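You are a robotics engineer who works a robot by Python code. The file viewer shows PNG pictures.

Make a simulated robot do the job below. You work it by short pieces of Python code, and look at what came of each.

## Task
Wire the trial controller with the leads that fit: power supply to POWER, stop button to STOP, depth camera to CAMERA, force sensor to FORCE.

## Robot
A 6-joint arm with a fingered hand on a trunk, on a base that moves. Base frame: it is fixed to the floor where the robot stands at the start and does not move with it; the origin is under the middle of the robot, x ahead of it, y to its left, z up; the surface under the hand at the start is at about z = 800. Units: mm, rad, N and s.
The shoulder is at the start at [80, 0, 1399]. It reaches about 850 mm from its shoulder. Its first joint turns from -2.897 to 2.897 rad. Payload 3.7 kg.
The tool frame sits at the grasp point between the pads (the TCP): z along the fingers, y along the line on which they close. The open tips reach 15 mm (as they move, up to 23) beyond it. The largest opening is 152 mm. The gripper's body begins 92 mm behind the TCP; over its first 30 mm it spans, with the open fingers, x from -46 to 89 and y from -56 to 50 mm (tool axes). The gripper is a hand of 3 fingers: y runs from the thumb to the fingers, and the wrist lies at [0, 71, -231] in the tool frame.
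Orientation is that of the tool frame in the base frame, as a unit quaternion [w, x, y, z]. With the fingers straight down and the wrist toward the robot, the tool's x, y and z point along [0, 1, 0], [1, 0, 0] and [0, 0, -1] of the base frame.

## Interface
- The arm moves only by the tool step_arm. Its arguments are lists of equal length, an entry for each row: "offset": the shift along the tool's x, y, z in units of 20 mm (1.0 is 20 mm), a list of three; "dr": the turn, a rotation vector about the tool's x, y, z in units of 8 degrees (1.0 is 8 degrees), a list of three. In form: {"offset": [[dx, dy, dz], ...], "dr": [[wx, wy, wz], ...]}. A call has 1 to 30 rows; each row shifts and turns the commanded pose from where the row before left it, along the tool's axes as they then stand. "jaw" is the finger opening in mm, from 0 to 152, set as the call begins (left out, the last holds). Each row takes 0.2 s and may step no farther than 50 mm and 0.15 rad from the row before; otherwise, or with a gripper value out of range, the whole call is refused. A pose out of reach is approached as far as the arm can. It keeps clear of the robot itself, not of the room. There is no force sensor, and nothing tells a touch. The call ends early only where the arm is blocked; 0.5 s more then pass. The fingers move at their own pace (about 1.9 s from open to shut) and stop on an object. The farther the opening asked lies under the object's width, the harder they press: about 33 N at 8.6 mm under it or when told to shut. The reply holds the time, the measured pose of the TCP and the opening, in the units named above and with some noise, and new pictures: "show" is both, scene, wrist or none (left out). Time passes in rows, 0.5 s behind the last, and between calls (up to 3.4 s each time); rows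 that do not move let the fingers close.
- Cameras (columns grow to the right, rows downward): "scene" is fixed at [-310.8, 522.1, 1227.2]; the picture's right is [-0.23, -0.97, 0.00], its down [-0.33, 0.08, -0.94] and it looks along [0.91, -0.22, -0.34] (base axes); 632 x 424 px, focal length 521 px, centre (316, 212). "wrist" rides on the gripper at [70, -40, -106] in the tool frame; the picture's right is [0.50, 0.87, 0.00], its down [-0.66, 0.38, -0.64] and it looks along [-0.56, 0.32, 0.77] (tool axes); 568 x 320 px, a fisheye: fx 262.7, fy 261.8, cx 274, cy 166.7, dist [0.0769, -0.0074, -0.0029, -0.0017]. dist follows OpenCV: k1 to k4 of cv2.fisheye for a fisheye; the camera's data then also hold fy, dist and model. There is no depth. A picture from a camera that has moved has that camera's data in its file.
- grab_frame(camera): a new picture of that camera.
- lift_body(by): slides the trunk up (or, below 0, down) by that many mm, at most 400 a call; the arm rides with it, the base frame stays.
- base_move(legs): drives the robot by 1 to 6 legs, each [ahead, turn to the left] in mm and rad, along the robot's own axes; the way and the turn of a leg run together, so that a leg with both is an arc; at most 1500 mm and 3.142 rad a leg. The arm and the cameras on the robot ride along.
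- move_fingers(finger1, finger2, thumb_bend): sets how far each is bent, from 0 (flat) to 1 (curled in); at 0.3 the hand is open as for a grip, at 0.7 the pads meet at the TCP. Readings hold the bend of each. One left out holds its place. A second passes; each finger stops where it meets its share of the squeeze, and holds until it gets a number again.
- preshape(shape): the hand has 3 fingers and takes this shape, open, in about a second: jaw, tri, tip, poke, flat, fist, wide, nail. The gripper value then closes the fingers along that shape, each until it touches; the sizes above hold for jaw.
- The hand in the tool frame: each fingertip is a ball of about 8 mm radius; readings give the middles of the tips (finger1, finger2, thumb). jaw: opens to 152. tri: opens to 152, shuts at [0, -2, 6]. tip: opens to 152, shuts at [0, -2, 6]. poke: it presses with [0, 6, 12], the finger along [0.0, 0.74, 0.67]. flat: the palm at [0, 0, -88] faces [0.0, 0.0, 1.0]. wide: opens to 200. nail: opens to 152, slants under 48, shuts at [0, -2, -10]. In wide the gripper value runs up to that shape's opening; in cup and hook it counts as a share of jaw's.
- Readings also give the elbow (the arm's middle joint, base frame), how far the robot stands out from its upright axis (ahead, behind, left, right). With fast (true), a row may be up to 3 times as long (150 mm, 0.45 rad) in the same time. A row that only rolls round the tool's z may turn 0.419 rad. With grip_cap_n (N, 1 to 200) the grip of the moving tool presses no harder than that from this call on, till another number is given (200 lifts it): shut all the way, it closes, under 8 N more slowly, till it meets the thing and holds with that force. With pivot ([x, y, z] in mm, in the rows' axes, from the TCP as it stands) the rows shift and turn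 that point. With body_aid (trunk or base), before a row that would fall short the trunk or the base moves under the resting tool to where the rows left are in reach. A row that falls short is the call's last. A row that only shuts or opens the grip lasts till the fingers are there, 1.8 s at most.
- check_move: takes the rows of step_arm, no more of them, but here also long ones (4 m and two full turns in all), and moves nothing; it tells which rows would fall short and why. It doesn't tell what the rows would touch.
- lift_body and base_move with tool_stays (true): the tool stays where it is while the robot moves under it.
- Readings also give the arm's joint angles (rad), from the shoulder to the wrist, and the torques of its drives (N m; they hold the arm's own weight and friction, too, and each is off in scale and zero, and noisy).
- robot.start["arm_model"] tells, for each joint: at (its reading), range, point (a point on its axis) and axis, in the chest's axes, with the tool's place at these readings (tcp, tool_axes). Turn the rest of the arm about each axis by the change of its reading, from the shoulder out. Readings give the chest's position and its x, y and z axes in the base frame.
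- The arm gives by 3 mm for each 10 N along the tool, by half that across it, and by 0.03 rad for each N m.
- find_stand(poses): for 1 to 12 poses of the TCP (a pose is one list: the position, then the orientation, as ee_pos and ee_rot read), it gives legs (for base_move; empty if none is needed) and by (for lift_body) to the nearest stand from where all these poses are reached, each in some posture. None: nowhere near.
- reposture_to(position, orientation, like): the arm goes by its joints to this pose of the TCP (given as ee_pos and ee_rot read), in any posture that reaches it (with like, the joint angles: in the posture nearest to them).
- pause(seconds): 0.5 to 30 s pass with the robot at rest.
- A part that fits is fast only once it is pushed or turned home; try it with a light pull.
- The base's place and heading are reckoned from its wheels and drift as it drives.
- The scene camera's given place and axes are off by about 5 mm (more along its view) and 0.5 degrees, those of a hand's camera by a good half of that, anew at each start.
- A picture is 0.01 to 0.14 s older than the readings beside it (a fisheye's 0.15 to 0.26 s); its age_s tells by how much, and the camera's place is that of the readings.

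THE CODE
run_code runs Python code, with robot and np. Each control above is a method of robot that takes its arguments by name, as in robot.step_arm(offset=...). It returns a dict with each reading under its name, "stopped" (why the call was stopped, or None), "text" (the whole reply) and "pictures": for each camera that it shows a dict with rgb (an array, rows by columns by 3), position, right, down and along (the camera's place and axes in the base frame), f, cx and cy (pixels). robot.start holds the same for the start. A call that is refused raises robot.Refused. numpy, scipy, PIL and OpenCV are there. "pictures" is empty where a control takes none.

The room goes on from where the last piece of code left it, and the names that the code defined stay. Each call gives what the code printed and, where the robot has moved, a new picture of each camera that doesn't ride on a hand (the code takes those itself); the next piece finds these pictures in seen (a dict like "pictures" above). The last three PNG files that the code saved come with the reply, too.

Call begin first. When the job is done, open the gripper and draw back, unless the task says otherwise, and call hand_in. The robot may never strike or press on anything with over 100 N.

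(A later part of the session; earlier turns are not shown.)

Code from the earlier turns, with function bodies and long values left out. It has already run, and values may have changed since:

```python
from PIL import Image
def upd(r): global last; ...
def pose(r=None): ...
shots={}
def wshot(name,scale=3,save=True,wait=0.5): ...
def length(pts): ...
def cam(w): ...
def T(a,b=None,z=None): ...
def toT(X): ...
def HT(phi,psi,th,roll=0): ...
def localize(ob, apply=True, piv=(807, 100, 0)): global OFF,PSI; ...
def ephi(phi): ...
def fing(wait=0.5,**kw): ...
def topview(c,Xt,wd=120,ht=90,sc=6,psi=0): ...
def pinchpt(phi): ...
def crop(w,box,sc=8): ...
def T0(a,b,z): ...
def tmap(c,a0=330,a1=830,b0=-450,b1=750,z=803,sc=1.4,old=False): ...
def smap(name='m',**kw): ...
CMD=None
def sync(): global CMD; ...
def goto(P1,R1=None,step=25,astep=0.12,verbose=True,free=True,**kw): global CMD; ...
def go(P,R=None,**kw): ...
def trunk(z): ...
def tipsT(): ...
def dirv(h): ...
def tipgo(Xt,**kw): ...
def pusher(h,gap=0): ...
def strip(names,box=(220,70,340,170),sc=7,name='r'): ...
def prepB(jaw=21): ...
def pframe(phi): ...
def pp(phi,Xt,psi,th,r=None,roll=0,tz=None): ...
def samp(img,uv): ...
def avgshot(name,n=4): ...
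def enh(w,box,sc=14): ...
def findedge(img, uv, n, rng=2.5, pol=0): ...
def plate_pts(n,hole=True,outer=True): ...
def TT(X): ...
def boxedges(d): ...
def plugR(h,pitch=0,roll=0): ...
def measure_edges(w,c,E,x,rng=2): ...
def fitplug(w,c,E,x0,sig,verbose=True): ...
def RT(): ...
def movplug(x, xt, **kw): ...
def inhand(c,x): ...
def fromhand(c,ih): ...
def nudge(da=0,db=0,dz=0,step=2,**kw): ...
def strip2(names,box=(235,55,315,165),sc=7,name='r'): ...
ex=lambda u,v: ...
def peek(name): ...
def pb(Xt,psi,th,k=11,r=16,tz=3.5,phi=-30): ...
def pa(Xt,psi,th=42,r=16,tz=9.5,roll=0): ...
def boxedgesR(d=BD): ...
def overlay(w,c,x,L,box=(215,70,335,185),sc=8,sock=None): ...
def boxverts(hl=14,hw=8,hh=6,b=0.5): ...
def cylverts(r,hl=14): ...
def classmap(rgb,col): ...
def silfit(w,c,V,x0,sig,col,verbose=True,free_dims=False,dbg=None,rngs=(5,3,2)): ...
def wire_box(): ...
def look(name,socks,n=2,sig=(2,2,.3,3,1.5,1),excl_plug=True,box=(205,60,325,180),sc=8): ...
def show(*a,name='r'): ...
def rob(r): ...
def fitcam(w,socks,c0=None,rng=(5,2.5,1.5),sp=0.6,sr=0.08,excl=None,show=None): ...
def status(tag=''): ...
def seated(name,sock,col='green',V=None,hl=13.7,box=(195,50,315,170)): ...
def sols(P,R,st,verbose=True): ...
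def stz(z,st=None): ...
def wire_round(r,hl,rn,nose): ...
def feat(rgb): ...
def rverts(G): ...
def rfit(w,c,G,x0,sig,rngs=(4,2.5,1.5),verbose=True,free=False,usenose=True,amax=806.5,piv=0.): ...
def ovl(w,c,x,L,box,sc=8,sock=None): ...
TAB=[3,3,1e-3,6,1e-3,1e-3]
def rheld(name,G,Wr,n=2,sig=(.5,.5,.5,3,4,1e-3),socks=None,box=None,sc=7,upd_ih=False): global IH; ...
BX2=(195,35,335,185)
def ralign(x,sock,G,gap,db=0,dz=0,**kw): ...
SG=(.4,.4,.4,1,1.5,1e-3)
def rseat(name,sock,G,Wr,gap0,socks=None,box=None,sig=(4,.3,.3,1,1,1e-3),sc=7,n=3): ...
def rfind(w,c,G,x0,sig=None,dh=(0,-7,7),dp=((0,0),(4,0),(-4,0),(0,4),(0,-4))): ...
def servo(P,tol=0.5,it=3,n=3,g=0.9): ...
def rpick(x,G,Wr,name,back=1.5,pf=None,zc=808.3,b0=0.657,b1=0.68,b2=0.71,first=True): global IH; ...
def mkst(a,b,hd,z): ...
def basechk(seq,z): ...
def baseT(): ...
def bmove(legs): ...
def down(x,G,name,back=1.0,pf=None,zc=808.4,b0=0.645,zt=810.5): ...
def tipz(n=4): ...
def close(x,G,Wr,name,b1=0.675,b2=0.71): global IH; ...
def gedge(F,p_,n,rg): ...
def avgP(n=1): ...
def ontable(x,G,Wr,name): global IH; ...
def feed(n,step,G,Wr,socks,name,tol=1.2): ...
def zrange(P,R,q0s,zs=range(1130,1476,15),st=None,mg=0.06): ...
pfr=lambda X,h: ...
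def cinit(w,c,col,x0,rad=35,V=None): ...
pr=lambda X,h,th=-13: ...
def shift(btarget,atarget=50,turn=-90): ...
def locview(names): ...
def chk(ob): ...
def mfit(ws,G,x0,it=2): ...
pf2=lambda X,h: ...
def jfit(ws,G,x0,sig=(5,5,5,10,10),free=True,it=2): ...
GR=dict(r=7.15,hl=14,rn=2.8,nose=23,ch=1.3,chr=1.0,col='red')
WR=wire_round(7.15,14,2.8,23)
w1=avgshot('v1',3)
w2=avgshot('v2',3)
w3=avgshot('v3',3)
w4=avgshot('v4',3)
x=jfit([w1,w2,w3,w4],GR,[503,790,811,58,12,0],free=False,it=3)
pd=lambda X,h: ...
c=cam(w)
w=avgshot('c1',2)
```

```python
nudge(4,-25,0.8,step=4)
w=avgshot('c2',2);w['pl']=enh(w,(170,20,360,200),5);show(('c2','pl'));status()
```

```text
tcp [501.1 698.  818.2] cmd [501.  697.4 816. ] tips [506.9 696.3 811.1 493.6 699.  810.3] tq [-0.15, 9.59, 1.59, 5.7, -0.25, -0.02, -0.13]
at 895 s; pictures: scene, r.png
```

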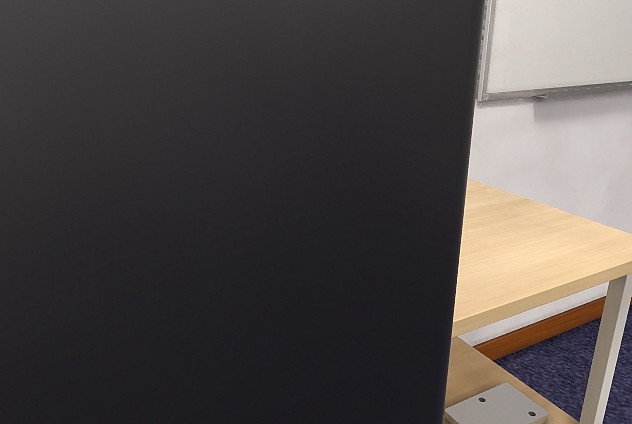

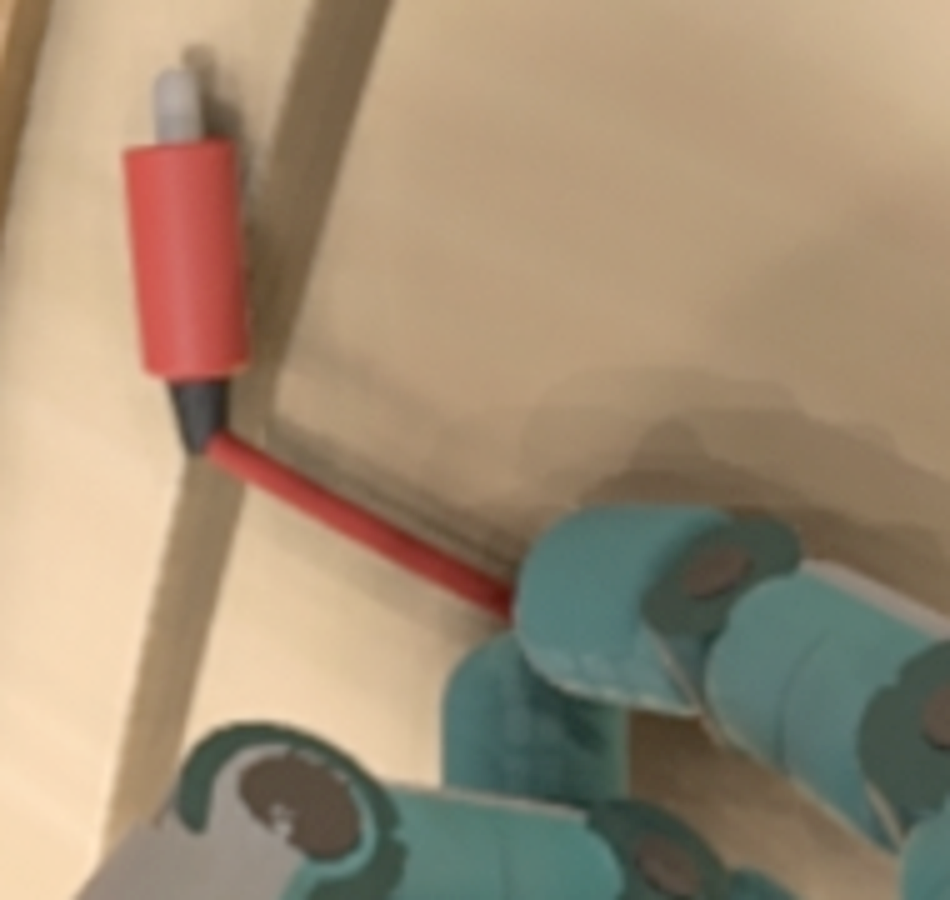

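```python
nudge(12,-45,0,step=5)
w=avgshot('c2',2);w['pl']=enh(w,(170,20,360,200),4);status()
nudge(15,-45,0,step=5)
w=avgshot('c3',2);w['pl']=enh(w,(170,20,360,200),4);show(('c2','pl'),('c3','pl'));status()
```

```text
tcp [512.6 652.9 817.9] cmd [513.  652.4 816. ] tips [518.4 651.2 810.8 505.  653.9 809.9] tq [-0.42, 11.1, 1.53, 5.96, -0.15, 0.0, -0.06]
 tcp [528.3 609.3 816.2] cmd [528.  607.4 816. ] tips [534.1 607.6 809.1 520.7 610.4 808.2] tq [-0.18, 12.55, 1.52, 5.83, -0.13, 0.07, -0.14]
at 901 s; pictures: scene, r.png
```

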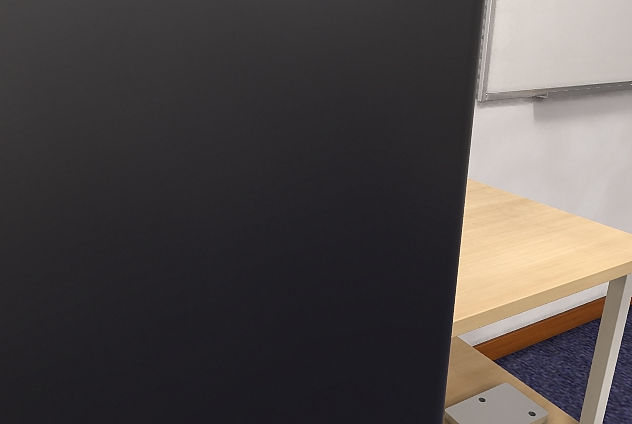

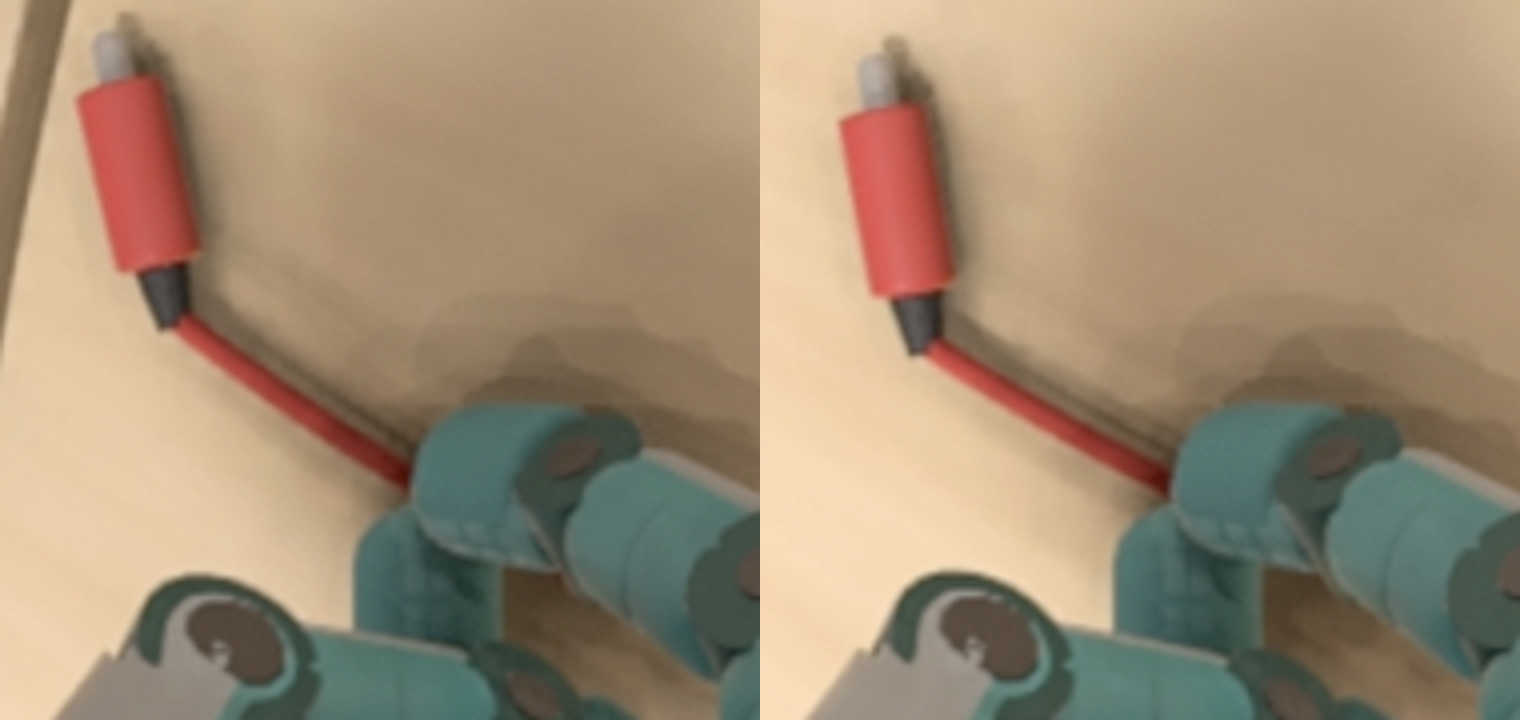

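```python
nudge(dz=3,step=2);fing(finger1=0.58,finger2=0.58);nudge(dz=30,step=8)
go(*pa((560,600,980),45,th=20))
w=wshot('a1');tmap(cam(w),400,800,150,780,805,2).save('t.png')
```

```text
bend [0.58, 0.59, 1.0] tips [[26.2, 15.8, 6.0], [-24.6, 14.1, 6.5], [-0.3, 30.2, -39.8]] r [30.6  28.35 30.2 ]
at [563.4 601.8 991.2] err [ 0.4 -1.2 -0.5] aerr [ 0.3 -0.  -0.1] q [ 0.38  0.47  0.    2.11  0.96 -1.81  2.62]
at 907 s; pictures: scene, a1.png, t.png
```

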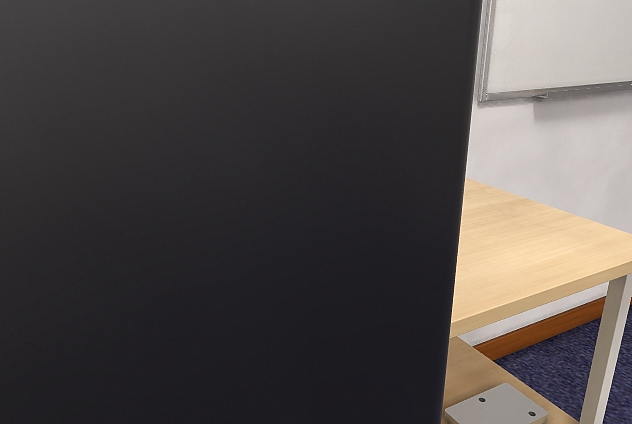

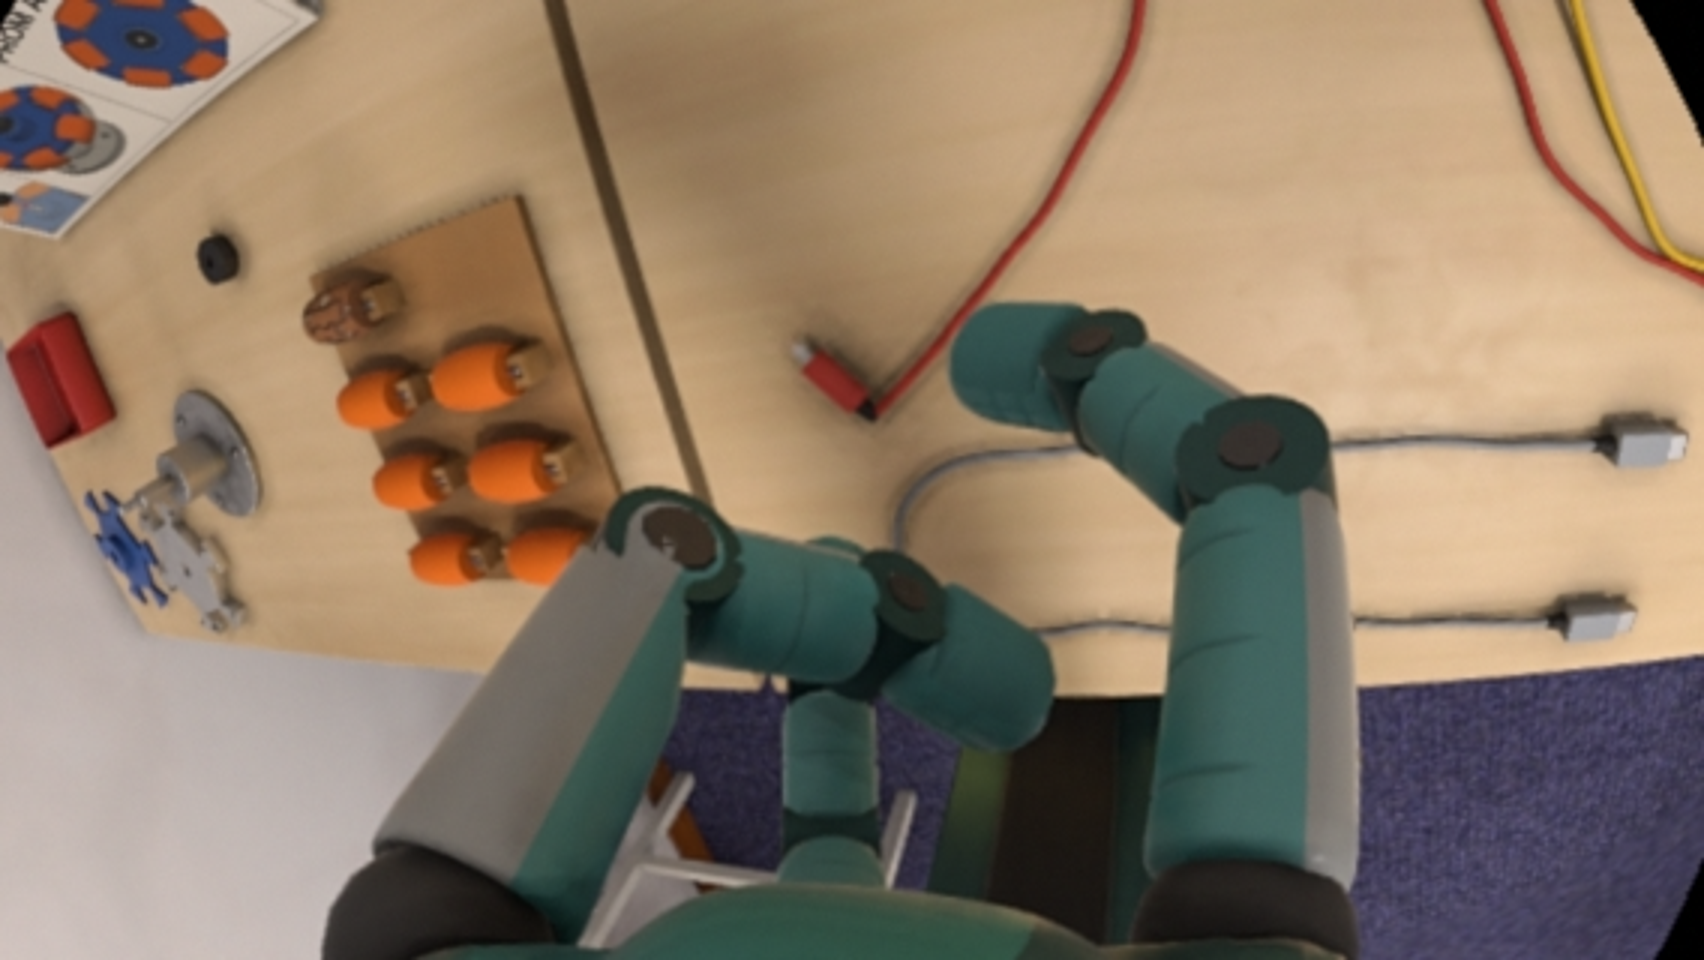

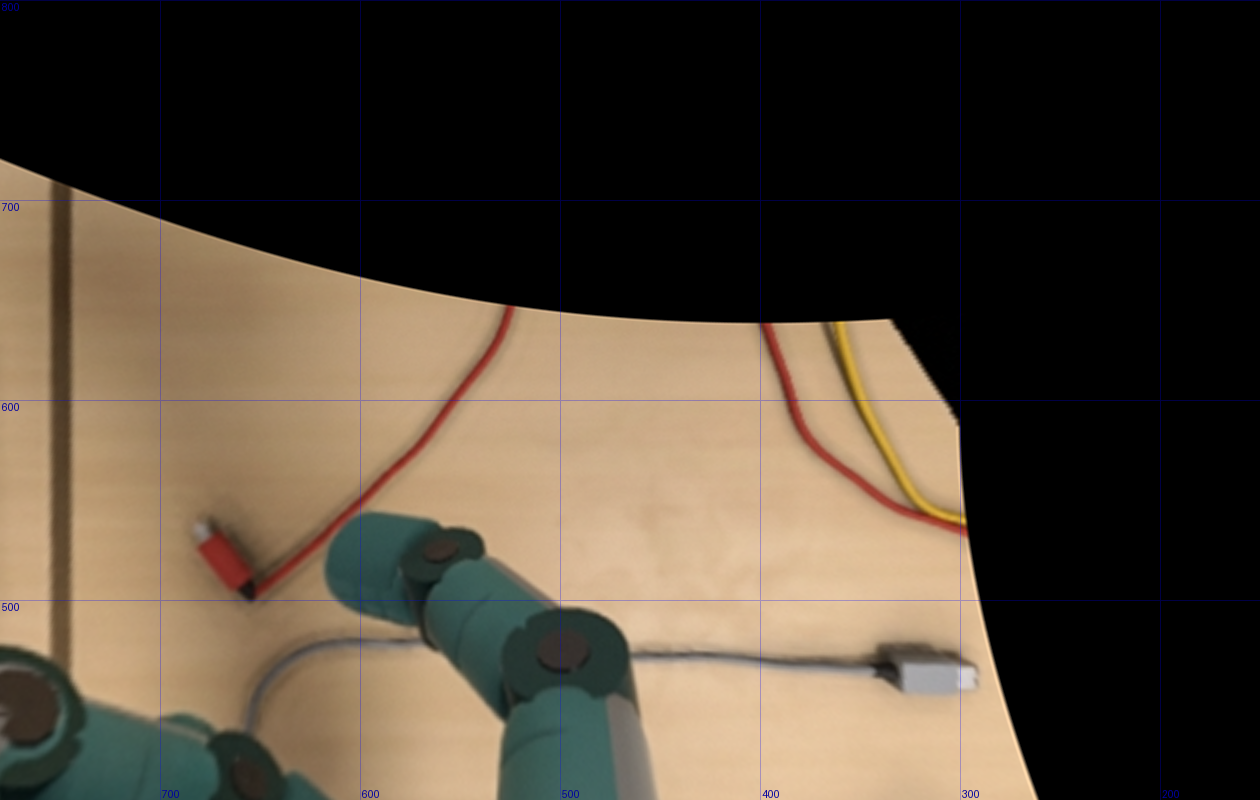

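```python
for X,h,rl in[((520,668,808),37,0),((520,668,850),37,0),((620,620,825),30,5),((720,580,840),10,18),((790,575,839),0,20)]:
    ok=zrange(*pa(X,h,roll=rl),[[0.3,.2,0,1.6,1.2,-1.2,2.0]],zs=range(1200,1476,15))
    print(X,h,(ok[0][0],ok[-1][0],ok[0][1],ok[-1][1]) if ok else None)
```

```text
(520, 668, 808) 37 (1260, 1470, array([ 0.37, -0.17,  0.  ,  1.97,  1.27, -1.07,  1.92]), array([ 0.37,  0.06,  0.  ,  0.86,  1.82, -1.04,  0.89]))
(520, 668, 850) 37 (1260, 1470, array([ 0.37, -0.14,  0.  ,  2.11,  1.19, -1.12,  2.1 ]), array([ 0.37, -0.05,  0.  ,  1.19,  1.68, -1.  ,  1.15]))
(620, 620, 825) 30 (1245, 1440, array([ 0.37,  0.14,  0.  ,  1.76,  1.17, -1.  ,  2.15]), array([ 0.37,  0.29,  0.  ,  0.75,  1.81, -0.93,  1.1 ]))
(720, 580, 840) 10 (1215, 1395, array([ 0.32,  0.37,  0.  ,  1.56,  0.86, -0.72,  2.66]), array([ 0.32,  0.48,  0.  ,  0.66,  2.01, -0.58,  1.3 ]))
(790, 575, 839) 0 (1215, 1335, array([ 0.22,  0.53,  0.  ,  1.29,  0.63, -0.46,  2.88]), array([ 0.22,  0.61,  0.  ,  0.68,  2.08, -0.3 ,  1.36]))
at 907 s; pictures: none, as the robot has not moved
```

```python
trunk(1300)
go(*pa((530,660,900),37));trunk(1283)
go(*pa((518,665,832),37));w=avgshot('s0',3);c=cam(w)
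x=cinit(w,c,'red',[520,668,807.8,37,0,0]);x=rfind(w,c,GR,x,dh=(0,-3,3),dp=((0,0),(2,0),(-2,0)))
x2=rfit(w,c,GR,x,TAB,free=True,rngs=(2,1.5))
w['ov']=ovl(w,c,x,WR,(235,70,345,180),8);show(('s0','ov'))
```

```text
trunk 1297.3 None elbow [284. 566. 998.]
at [529.  657.2 912.4] err [-0.6 -2.6 -0. ] aerr [-0.3  0.1 -0. ] q [ 0.38 -0.1   0.    2.12  1.17 -1.16  2.15]
trunk 1286.4 None elbow [135. 625. 944.]
at [516.  665.7 843.8] err [-1.6  0.9 -0.6] aerr [ 0.1 -0.1  0.1] q [ 0.38 -0.17  0.    1.96  1.28 -1.07  1.91]
rfit [519.18 665.52 807.8   39.2   -0.    -0.  ] n 65 15 mad 0.33 
score 55
rfit [519.73 666.19 807.8   38.58  -0.    -0.  ] n 69 14 mad 0.14 [-0.58 -0.34 -1.14 -0.08]
at 912 s; pictures: scene, r.png
```

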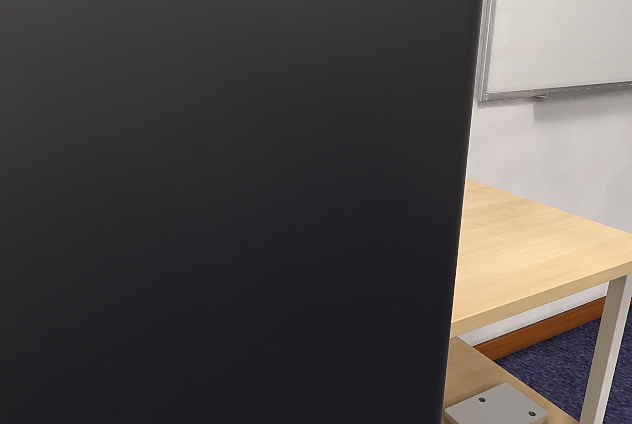

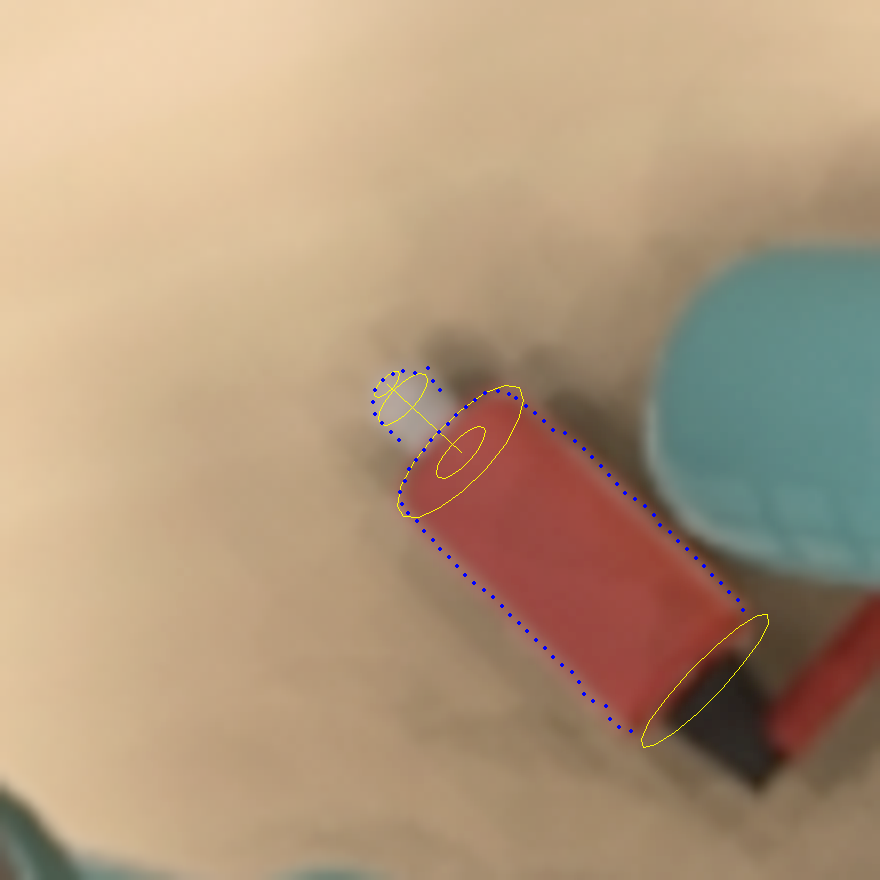

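```python
GR=dict(r=6.9,hl=13.5,rn=2.75,nose=22.0,ch=1.5,chr=1.2,col='red');WR=wire_round(6.9,13.5,2.75,22)
x=down(x2,GR,'s1',zc=808.2,b0=0.65)
```

```text
bend [0.62, 0.62, 1.0] tips [[21.0, 12.5, 5.8], [-20.1, 10.7, 5.5], [0.0, 29.0, -39.2]] r [24.44 22.77 29.  ]
rfit [520.23 666.45 807.8   37.69  -0.    -0.  ] n 67 15 mad 0.28 
servo [-1.9  0.3 -0.3]
bend [0.65, 0.65, 1.0] tips [[16.0, 8.7, 5.2], [-14.3, 8.9, 6.0], [0.1, 29.2, -39.9]] r [18.21 16.84 29.2 ]
err [-1.1  0.8 -0.3]
 tcp [518.  666.4 820.3] cmd [518.  665.2 820.2] tips [525.1 653.  809.8 507.  676.  809.9] tq [-0.56, 6.32, 1.54, 7.57, 0.83, 0.03, -0.01]
at 919 s; pictures: scene
```

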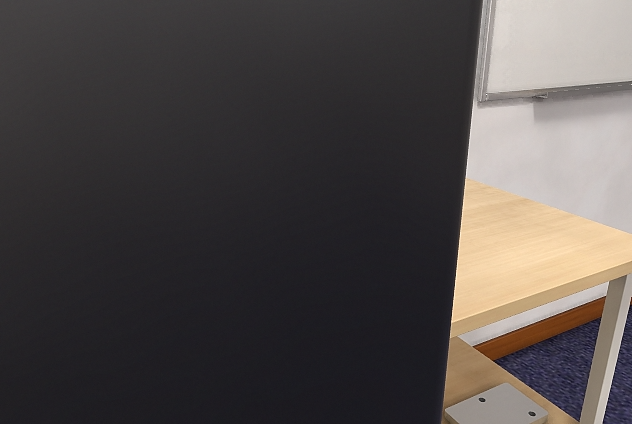

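```python
fing(finger1=0.681,finger2=0.681);status()
w,c,x=ontable(x,GR,WR,'s2');show(('s2','ov'),('s2','pl'))
```

```text
bend [0.67, 0.67, 1.0] tips [[11.6, 7.2, 7.5], [-11.8, 6.9, 5.5], [0.3, 30.2, -40.1]] r [13.65 13.67 30.2 ]
 tcp [517.9 666.5 820.2] cmd [518.  665.2 820.2] tips [524.9 657.3 809.8 509.4 674.9 811.5] tq [-0.29, 6.16, 1.51, 7.78, 0.8, 0.08, -0.03]
rfit [521.63 666.89 807.8   38.46   0.    -0.  ] n 36 15 mad 0.26 
score 42
at 921 s; pictures: scene, r.png
```

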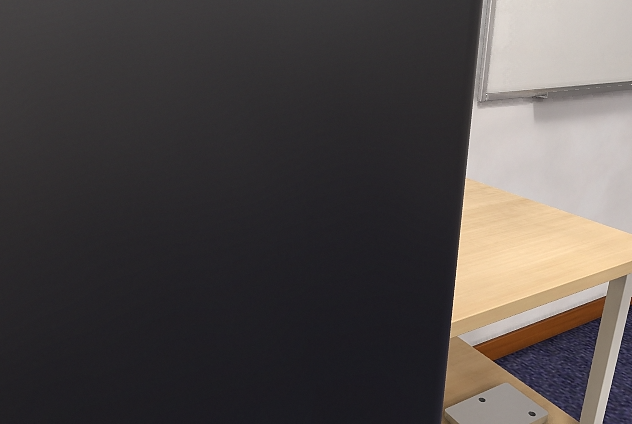

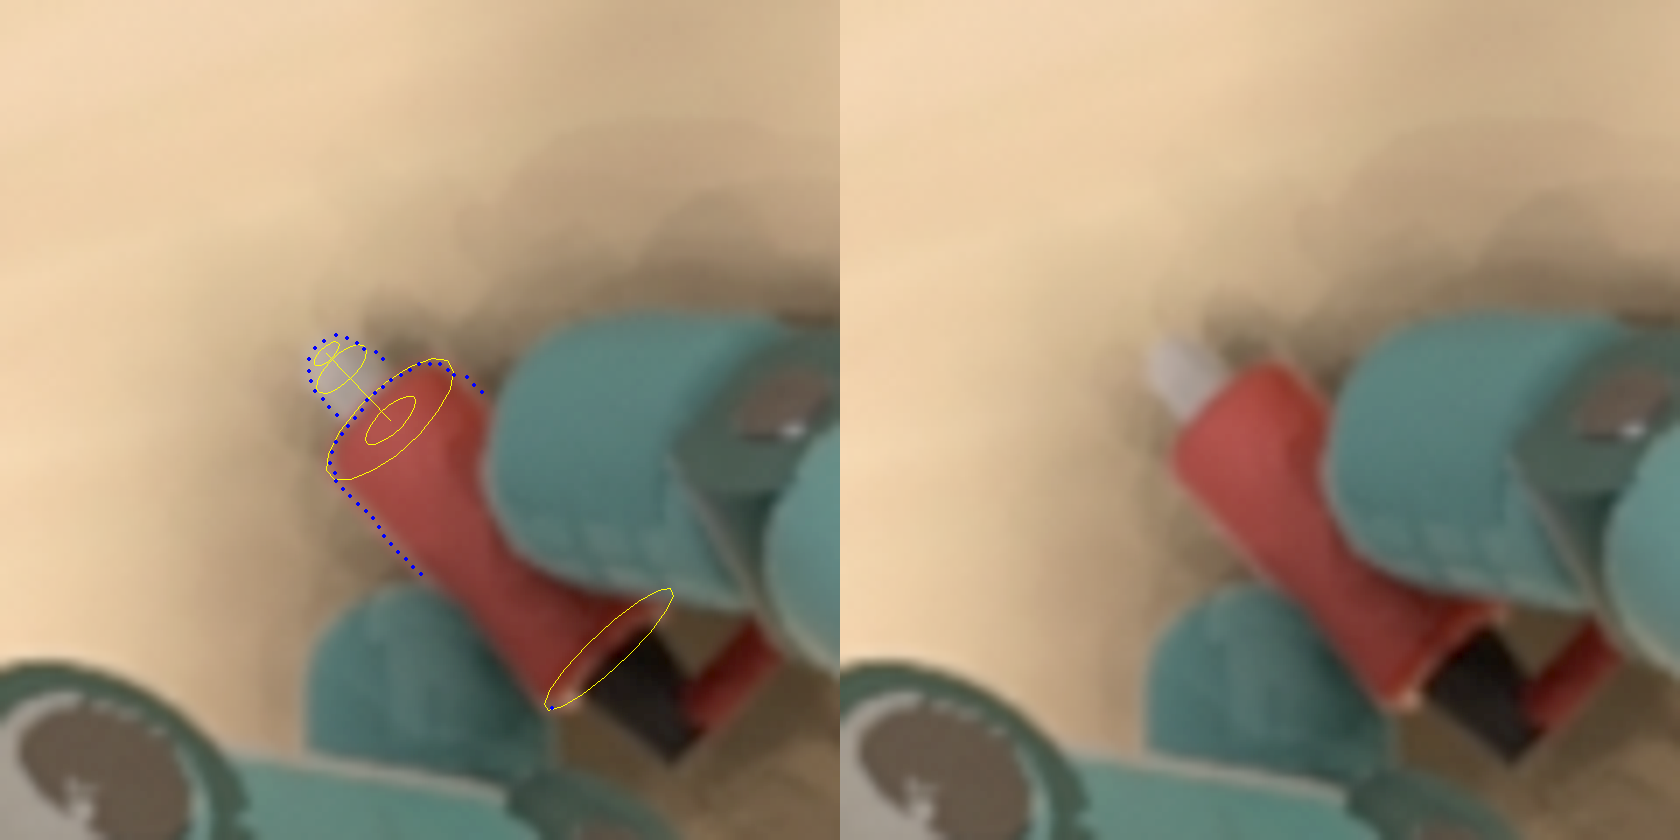

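```python
GR['nose']=22.7;WR=wire_round(6.9,13.5,2.75,22.7)
nudge(dz=9,step=3)
w,c,x=rheld('s3',GR,WR,n=1,sig=(1,1,1,3,3,1e-3))
for p in [pa((540,668,832),35),pa((640,650,834),25,roll=5),pa((720,595,840),8,roll=17),pa((757,575,841),0,roll=20)]: go(*p,step=12,astep=0.06,free=False)
w,c,x=rheld('s4',GR,WR,socks=['ps'],box=BX2,sc=6,sig=(.5,.5,.5,2,2,1e-3))
show(('s4','ov'),('s4','pl'))
```

```text
s3 rigid [521.2 666.4 816.3  38.5   0.1] fit [521.3 666.7 815.7  39.4   0.1] tips [ 11.6   7.2   7.5 -11.8   6.9   5.5] tq [-0.43, 6.31, 1.46, 7.6]
at [540.5 668.7 845.7] err [0.8 0.9 1.3] aerr [ 0.2  0.3 -0. ] q [ 0.32 -0.13  0.    1.93  1.24 -0.99  1.95]
at [640.8 649.9 846.9] err [0.7 1.  0.5] aerr [ 0.   0.1 -0. ] q [ 0.23  0.11  0.    1.66  1.13 -0.75  2.13]
at [719.9 592.  853. ] err [-0.2  0.6  1.1] aerr [0.2 0.1 0.1] q [ 0.26  0.32  0.    1.38  1.04 -0.51  2.41]
at [756.9 571.8 853.8] err [0.3 1.  1.1] aerr [0.1 0.  0.2] q [ 0.24  0.41  0.    1.22  0.96 -0.34  2.52]
s4 rigid [759.3 574.3 840.6  -0.   -0. ] fit [759.4 574.5 840.2   1.5  -1.1] tips [ 11.6   7.2   7.5 -10.8   6.3   5.8] tq [-0.71, 17.05, 1.82, 8.12]
   cam (23, 0.21, array([-0.9 ,  0.04, -0.29])) tip-socket [-25.18   0.49   0.88] body [-47.86  -0.09   1.32]
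at 930 s; pictures: scene, r.png
```

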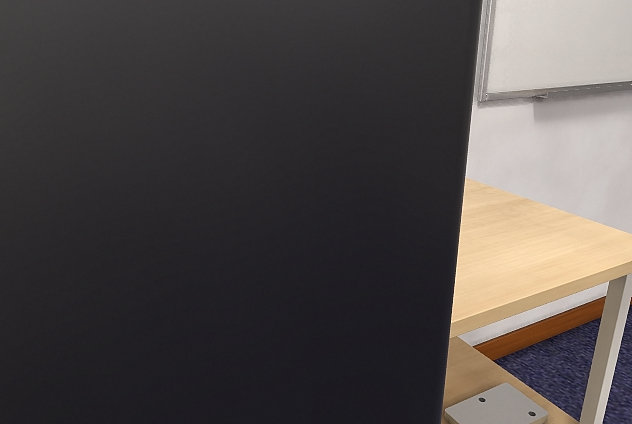

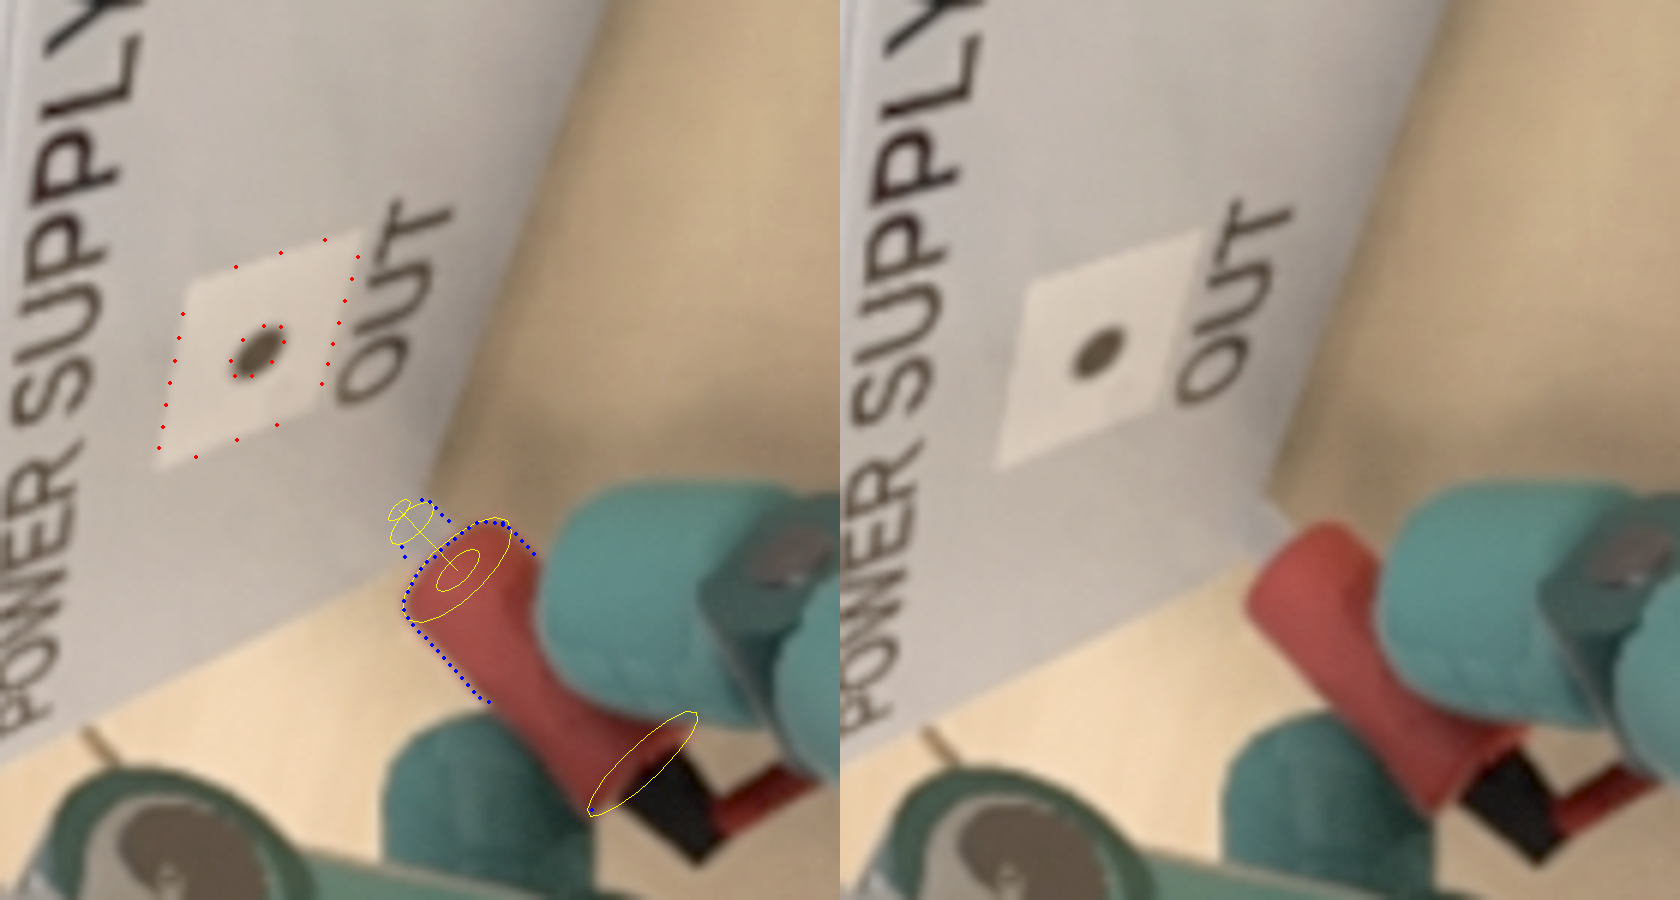

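```python
IH=inhand(c,np.r_[x[:3],x[3]-.7,x[4]+.5,0])
ralign(fromhand(c,IH),'ps',GR,3.5,0,0.2,step=5)
w,c,x=rheld('s5',GR,WR,n=3,socks=['ps'],box=(225,70,325,170),sc=8,sig=SG)
show(('s5','ov'),('s5','pl'))
```

```text
at [779.1 571.6 850.9] err [ 1.   0.7 -0.6] aerr [ 0.1  0.1 -0.1] q [ 0.22  0.48  0.    1.09  1.1  -0.27  2.38]
s5 rigid [781.9 574.4 838.9  -0.2  -0.1] fit [782.  574.6 838.9  -1.2  -0.7] tips [ 11.6   7.2   7.5 -10.8   6.3   5.8] tq [-0.6, 17.63, 1.49, 8.35]
   cam (19, 0.35, array([-0.17,  0.32,  0.44])) tip-socket [-2.64 -0.55 -0.18] body [-25.33  -0.07   0.09]
at 932 s; pictures: scene, r.png
```

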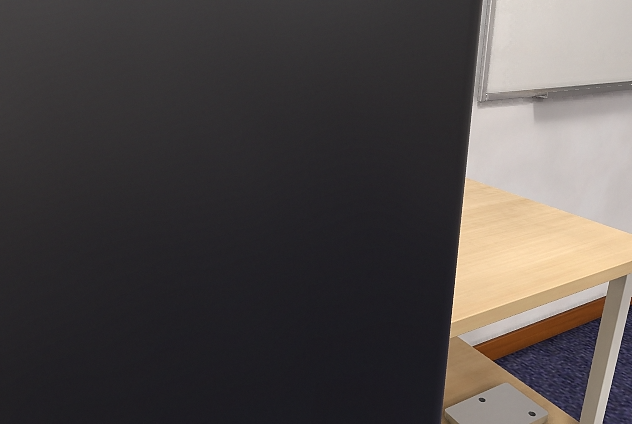

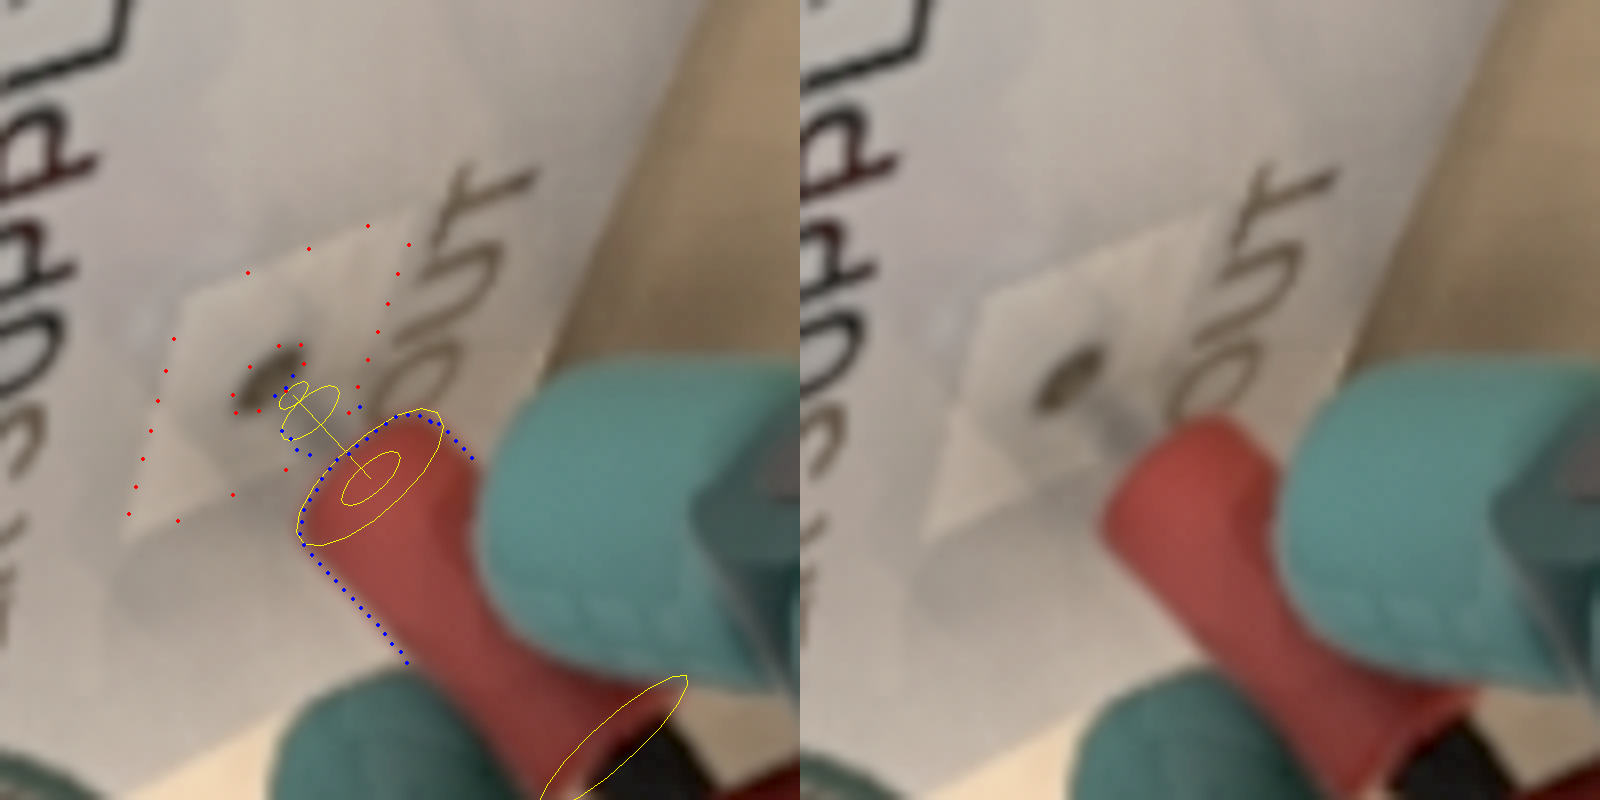

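```python
BX3=(225,70,325,170)
nudge(0,0.2,0.3)
w,c,x,i=feed(3,2.5,GR,WR,['ps'],'f');status()
show(('f1','pl'),('f%d'%i,'pl'))
```

```text
f0 rigid [782.9 574.5 838.9  -0.3  -0.1] fit [783.1 574.8 838.8  -1.5   0.2] tips [ 11.6   7.2   7.5 -10.8   6.3   5.8] tq [-0.51, 17.87, 1.4, 8.14]
   cam (18, 0.26, array([-0.3 ,  0.57,  0.75])) tip-socket [-1.52 -0.42 -0.01] body [-24.22   0.17  -0.07]
f1 rigid [785.4 574.3 839.2  -0.3  -0.1] fit [785.4 574.5 838.7   0.9   1.7] tips [ 12.3   7.    7.1 -10.8   6.3   5.8] tq [-0.68, 19.87, 1.26, 8.37]
   cam (13, 0.53, array([ 0.14, -0.04, -0.05])) tip-socket [0.74 0.22 0.55] body [-21.95  -0.12  -0.12]
f2 rigid [787.4 575.2 837.6   0.   -0.2] fit [787.1 575.6 837.5   0.4   0.3] tips [ 12.3   7.    7.1 -10.8   6.3   5.8] tq [-0.57, 20.84, 1.42, 8.92]
   cam (11, 0.48, array([-0.72,  0.17, -0.18])) tip-socket [ 2.5   1.11 -1.22] body [-20.2    0.96  -1.34]
 tcp [785.8 573.  850.6] cmd [785.6 571.1 851.8] tips [785.3 564.9 837.  785.2 586.1 846.3] tq [-0.57, 20.84, 1.42, 8.92, 0.39, 0.57, 0.03]
at 936 s; pictures: scene, r.png
```

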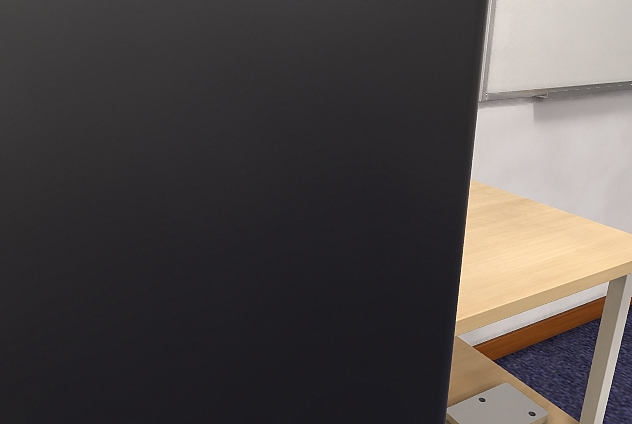

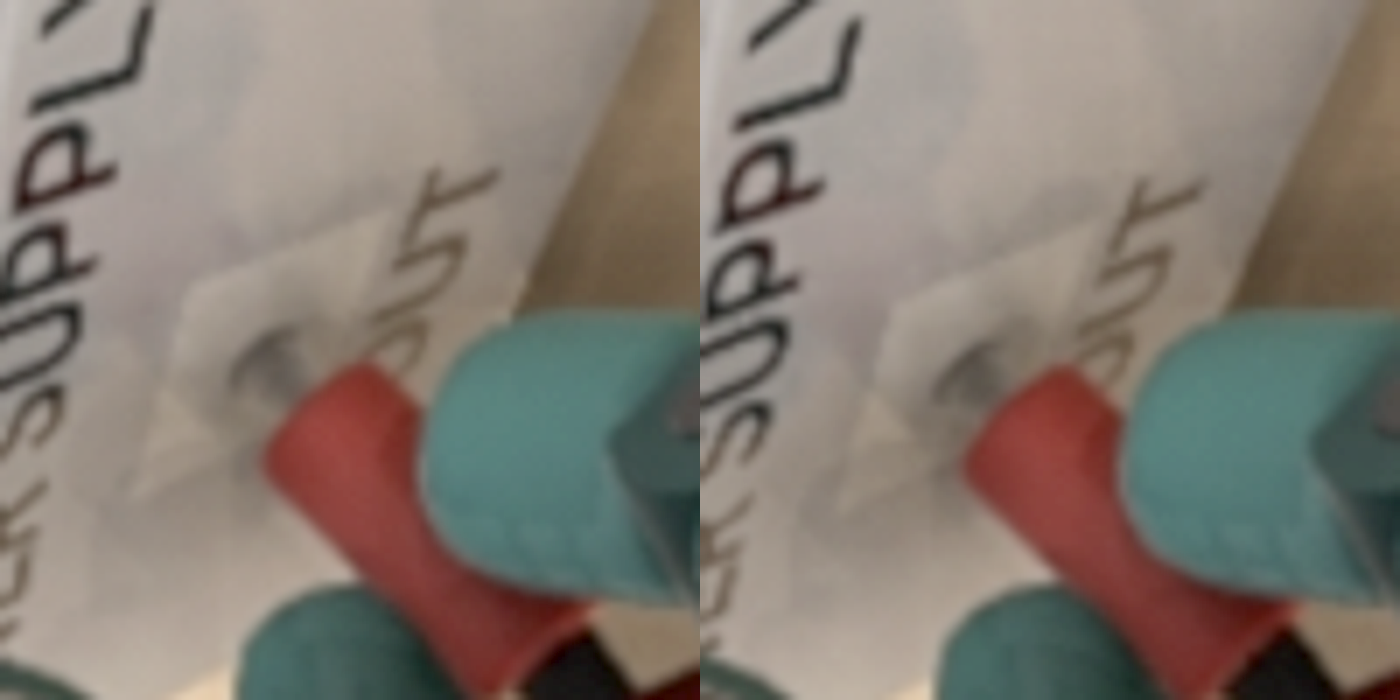

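```python
shots['g0']=shots['f2']
w,c,x,i=feed(1,2.5,GR,WR,['ps'],'f');status()
show(('g0','pl'),('f0','pl'))
```

```text
f0 rigid [788.5 575.  837.9  -0.1  -0.3] fit [787.8 575.3 837.7   0.7   0.9] tips [ 12.3   7.    7.1 -10.8   6.3   5.8] tq [-1.0, 22.52, 1.25, 9.53]
   cam (10, 0.5, array([-0.03, -0.05, -0.21])) tip-socket [ 3.2   0.94 -0.81] body [-19.49   0.66  -1.18]
 tcp [784.5 572.1 850.3] cmd [788.1 571.1 851.8] tips [784.1 564.  836.7 783.9 585.2 846. ] tq [-1.0, 22.52, 1.25, 9.53, 0.47, 0.68, 0.03]
at 937 s; pictures: scene, r.png
```

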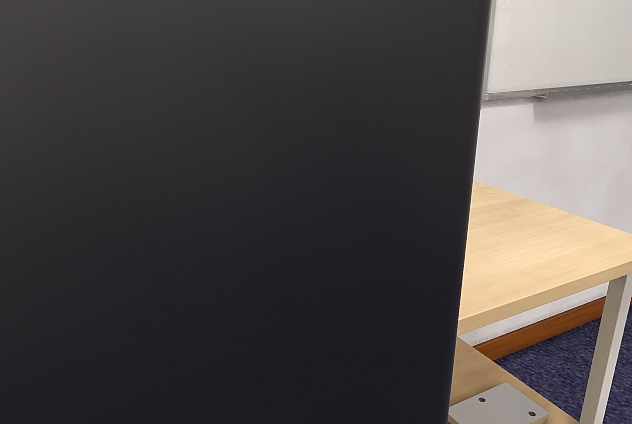

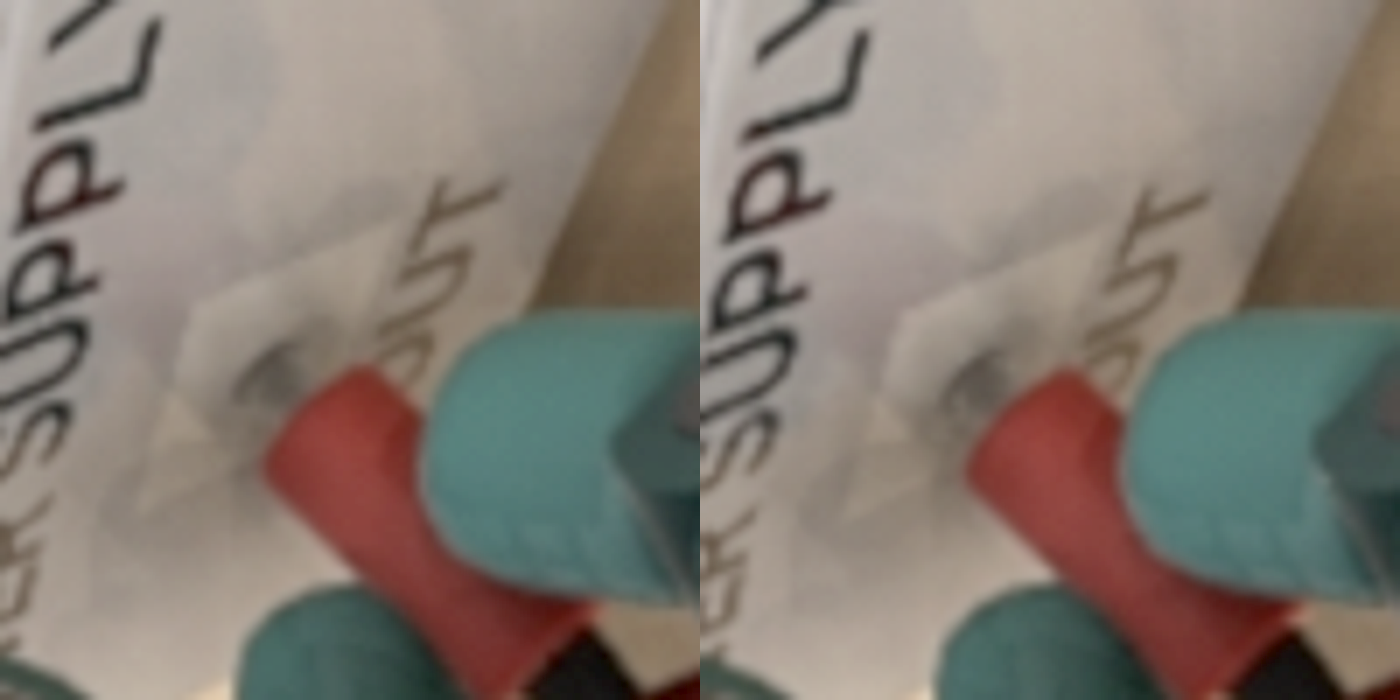

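```python
shots['g0']=shots['f0']
fing(finger1=0.692,finger2=0.692,wait=0);status()
nudge(2,0,0.5)
w,c,x=rheld('f0',GR,WR,n=2,socks=['ps'],box=BX3,sig=(2,1,1,2,3,1e-3));status()
show(('g0','pl'),('f0','pl'))
```

```text
bend [0.67, 0.68, 1.0] tips [[11.8, 6.8, 6.2], [-10.8, 6.3, 5.8], [-0.6, 29.9, -41.4]] r [13.62 12.5  29.91]
 tcp [787.6 571.  852.6] cmd [788.1 571.1 851.8] tips [786.7 563.1 839.9 787.  584.1 848.3] tq [-1.73, 18.07, 1.42, 7.21, 0.43, 0.03, 0.11]
f0 rigid [792.4 573.3 839.9  -0.2  -0.2] fit [792.2 573.2 839.1   0.1  -0.5] tips [  9.8   7.4   6.8 -10.7   5.9   6.9] tq [-2.19, 19.55, 1.65, 7.6]
   cam (6, 0.24, array([0.41, 0.24, 0.47])) tip-socket [ 7.55 -1.38  0.02] body [-15.15  -1.41   0.21]
 tcp [788.9 570.8 852.4] cmd [790.1 571.1 852.3] tips [788.  565.  839.6 789.4 583.9 847.6] tq [-2.19, 19.55, 1.65, 7.6, 0.58, -0.01, 0.12]
at 940 s; pictures: scene, r.png
```

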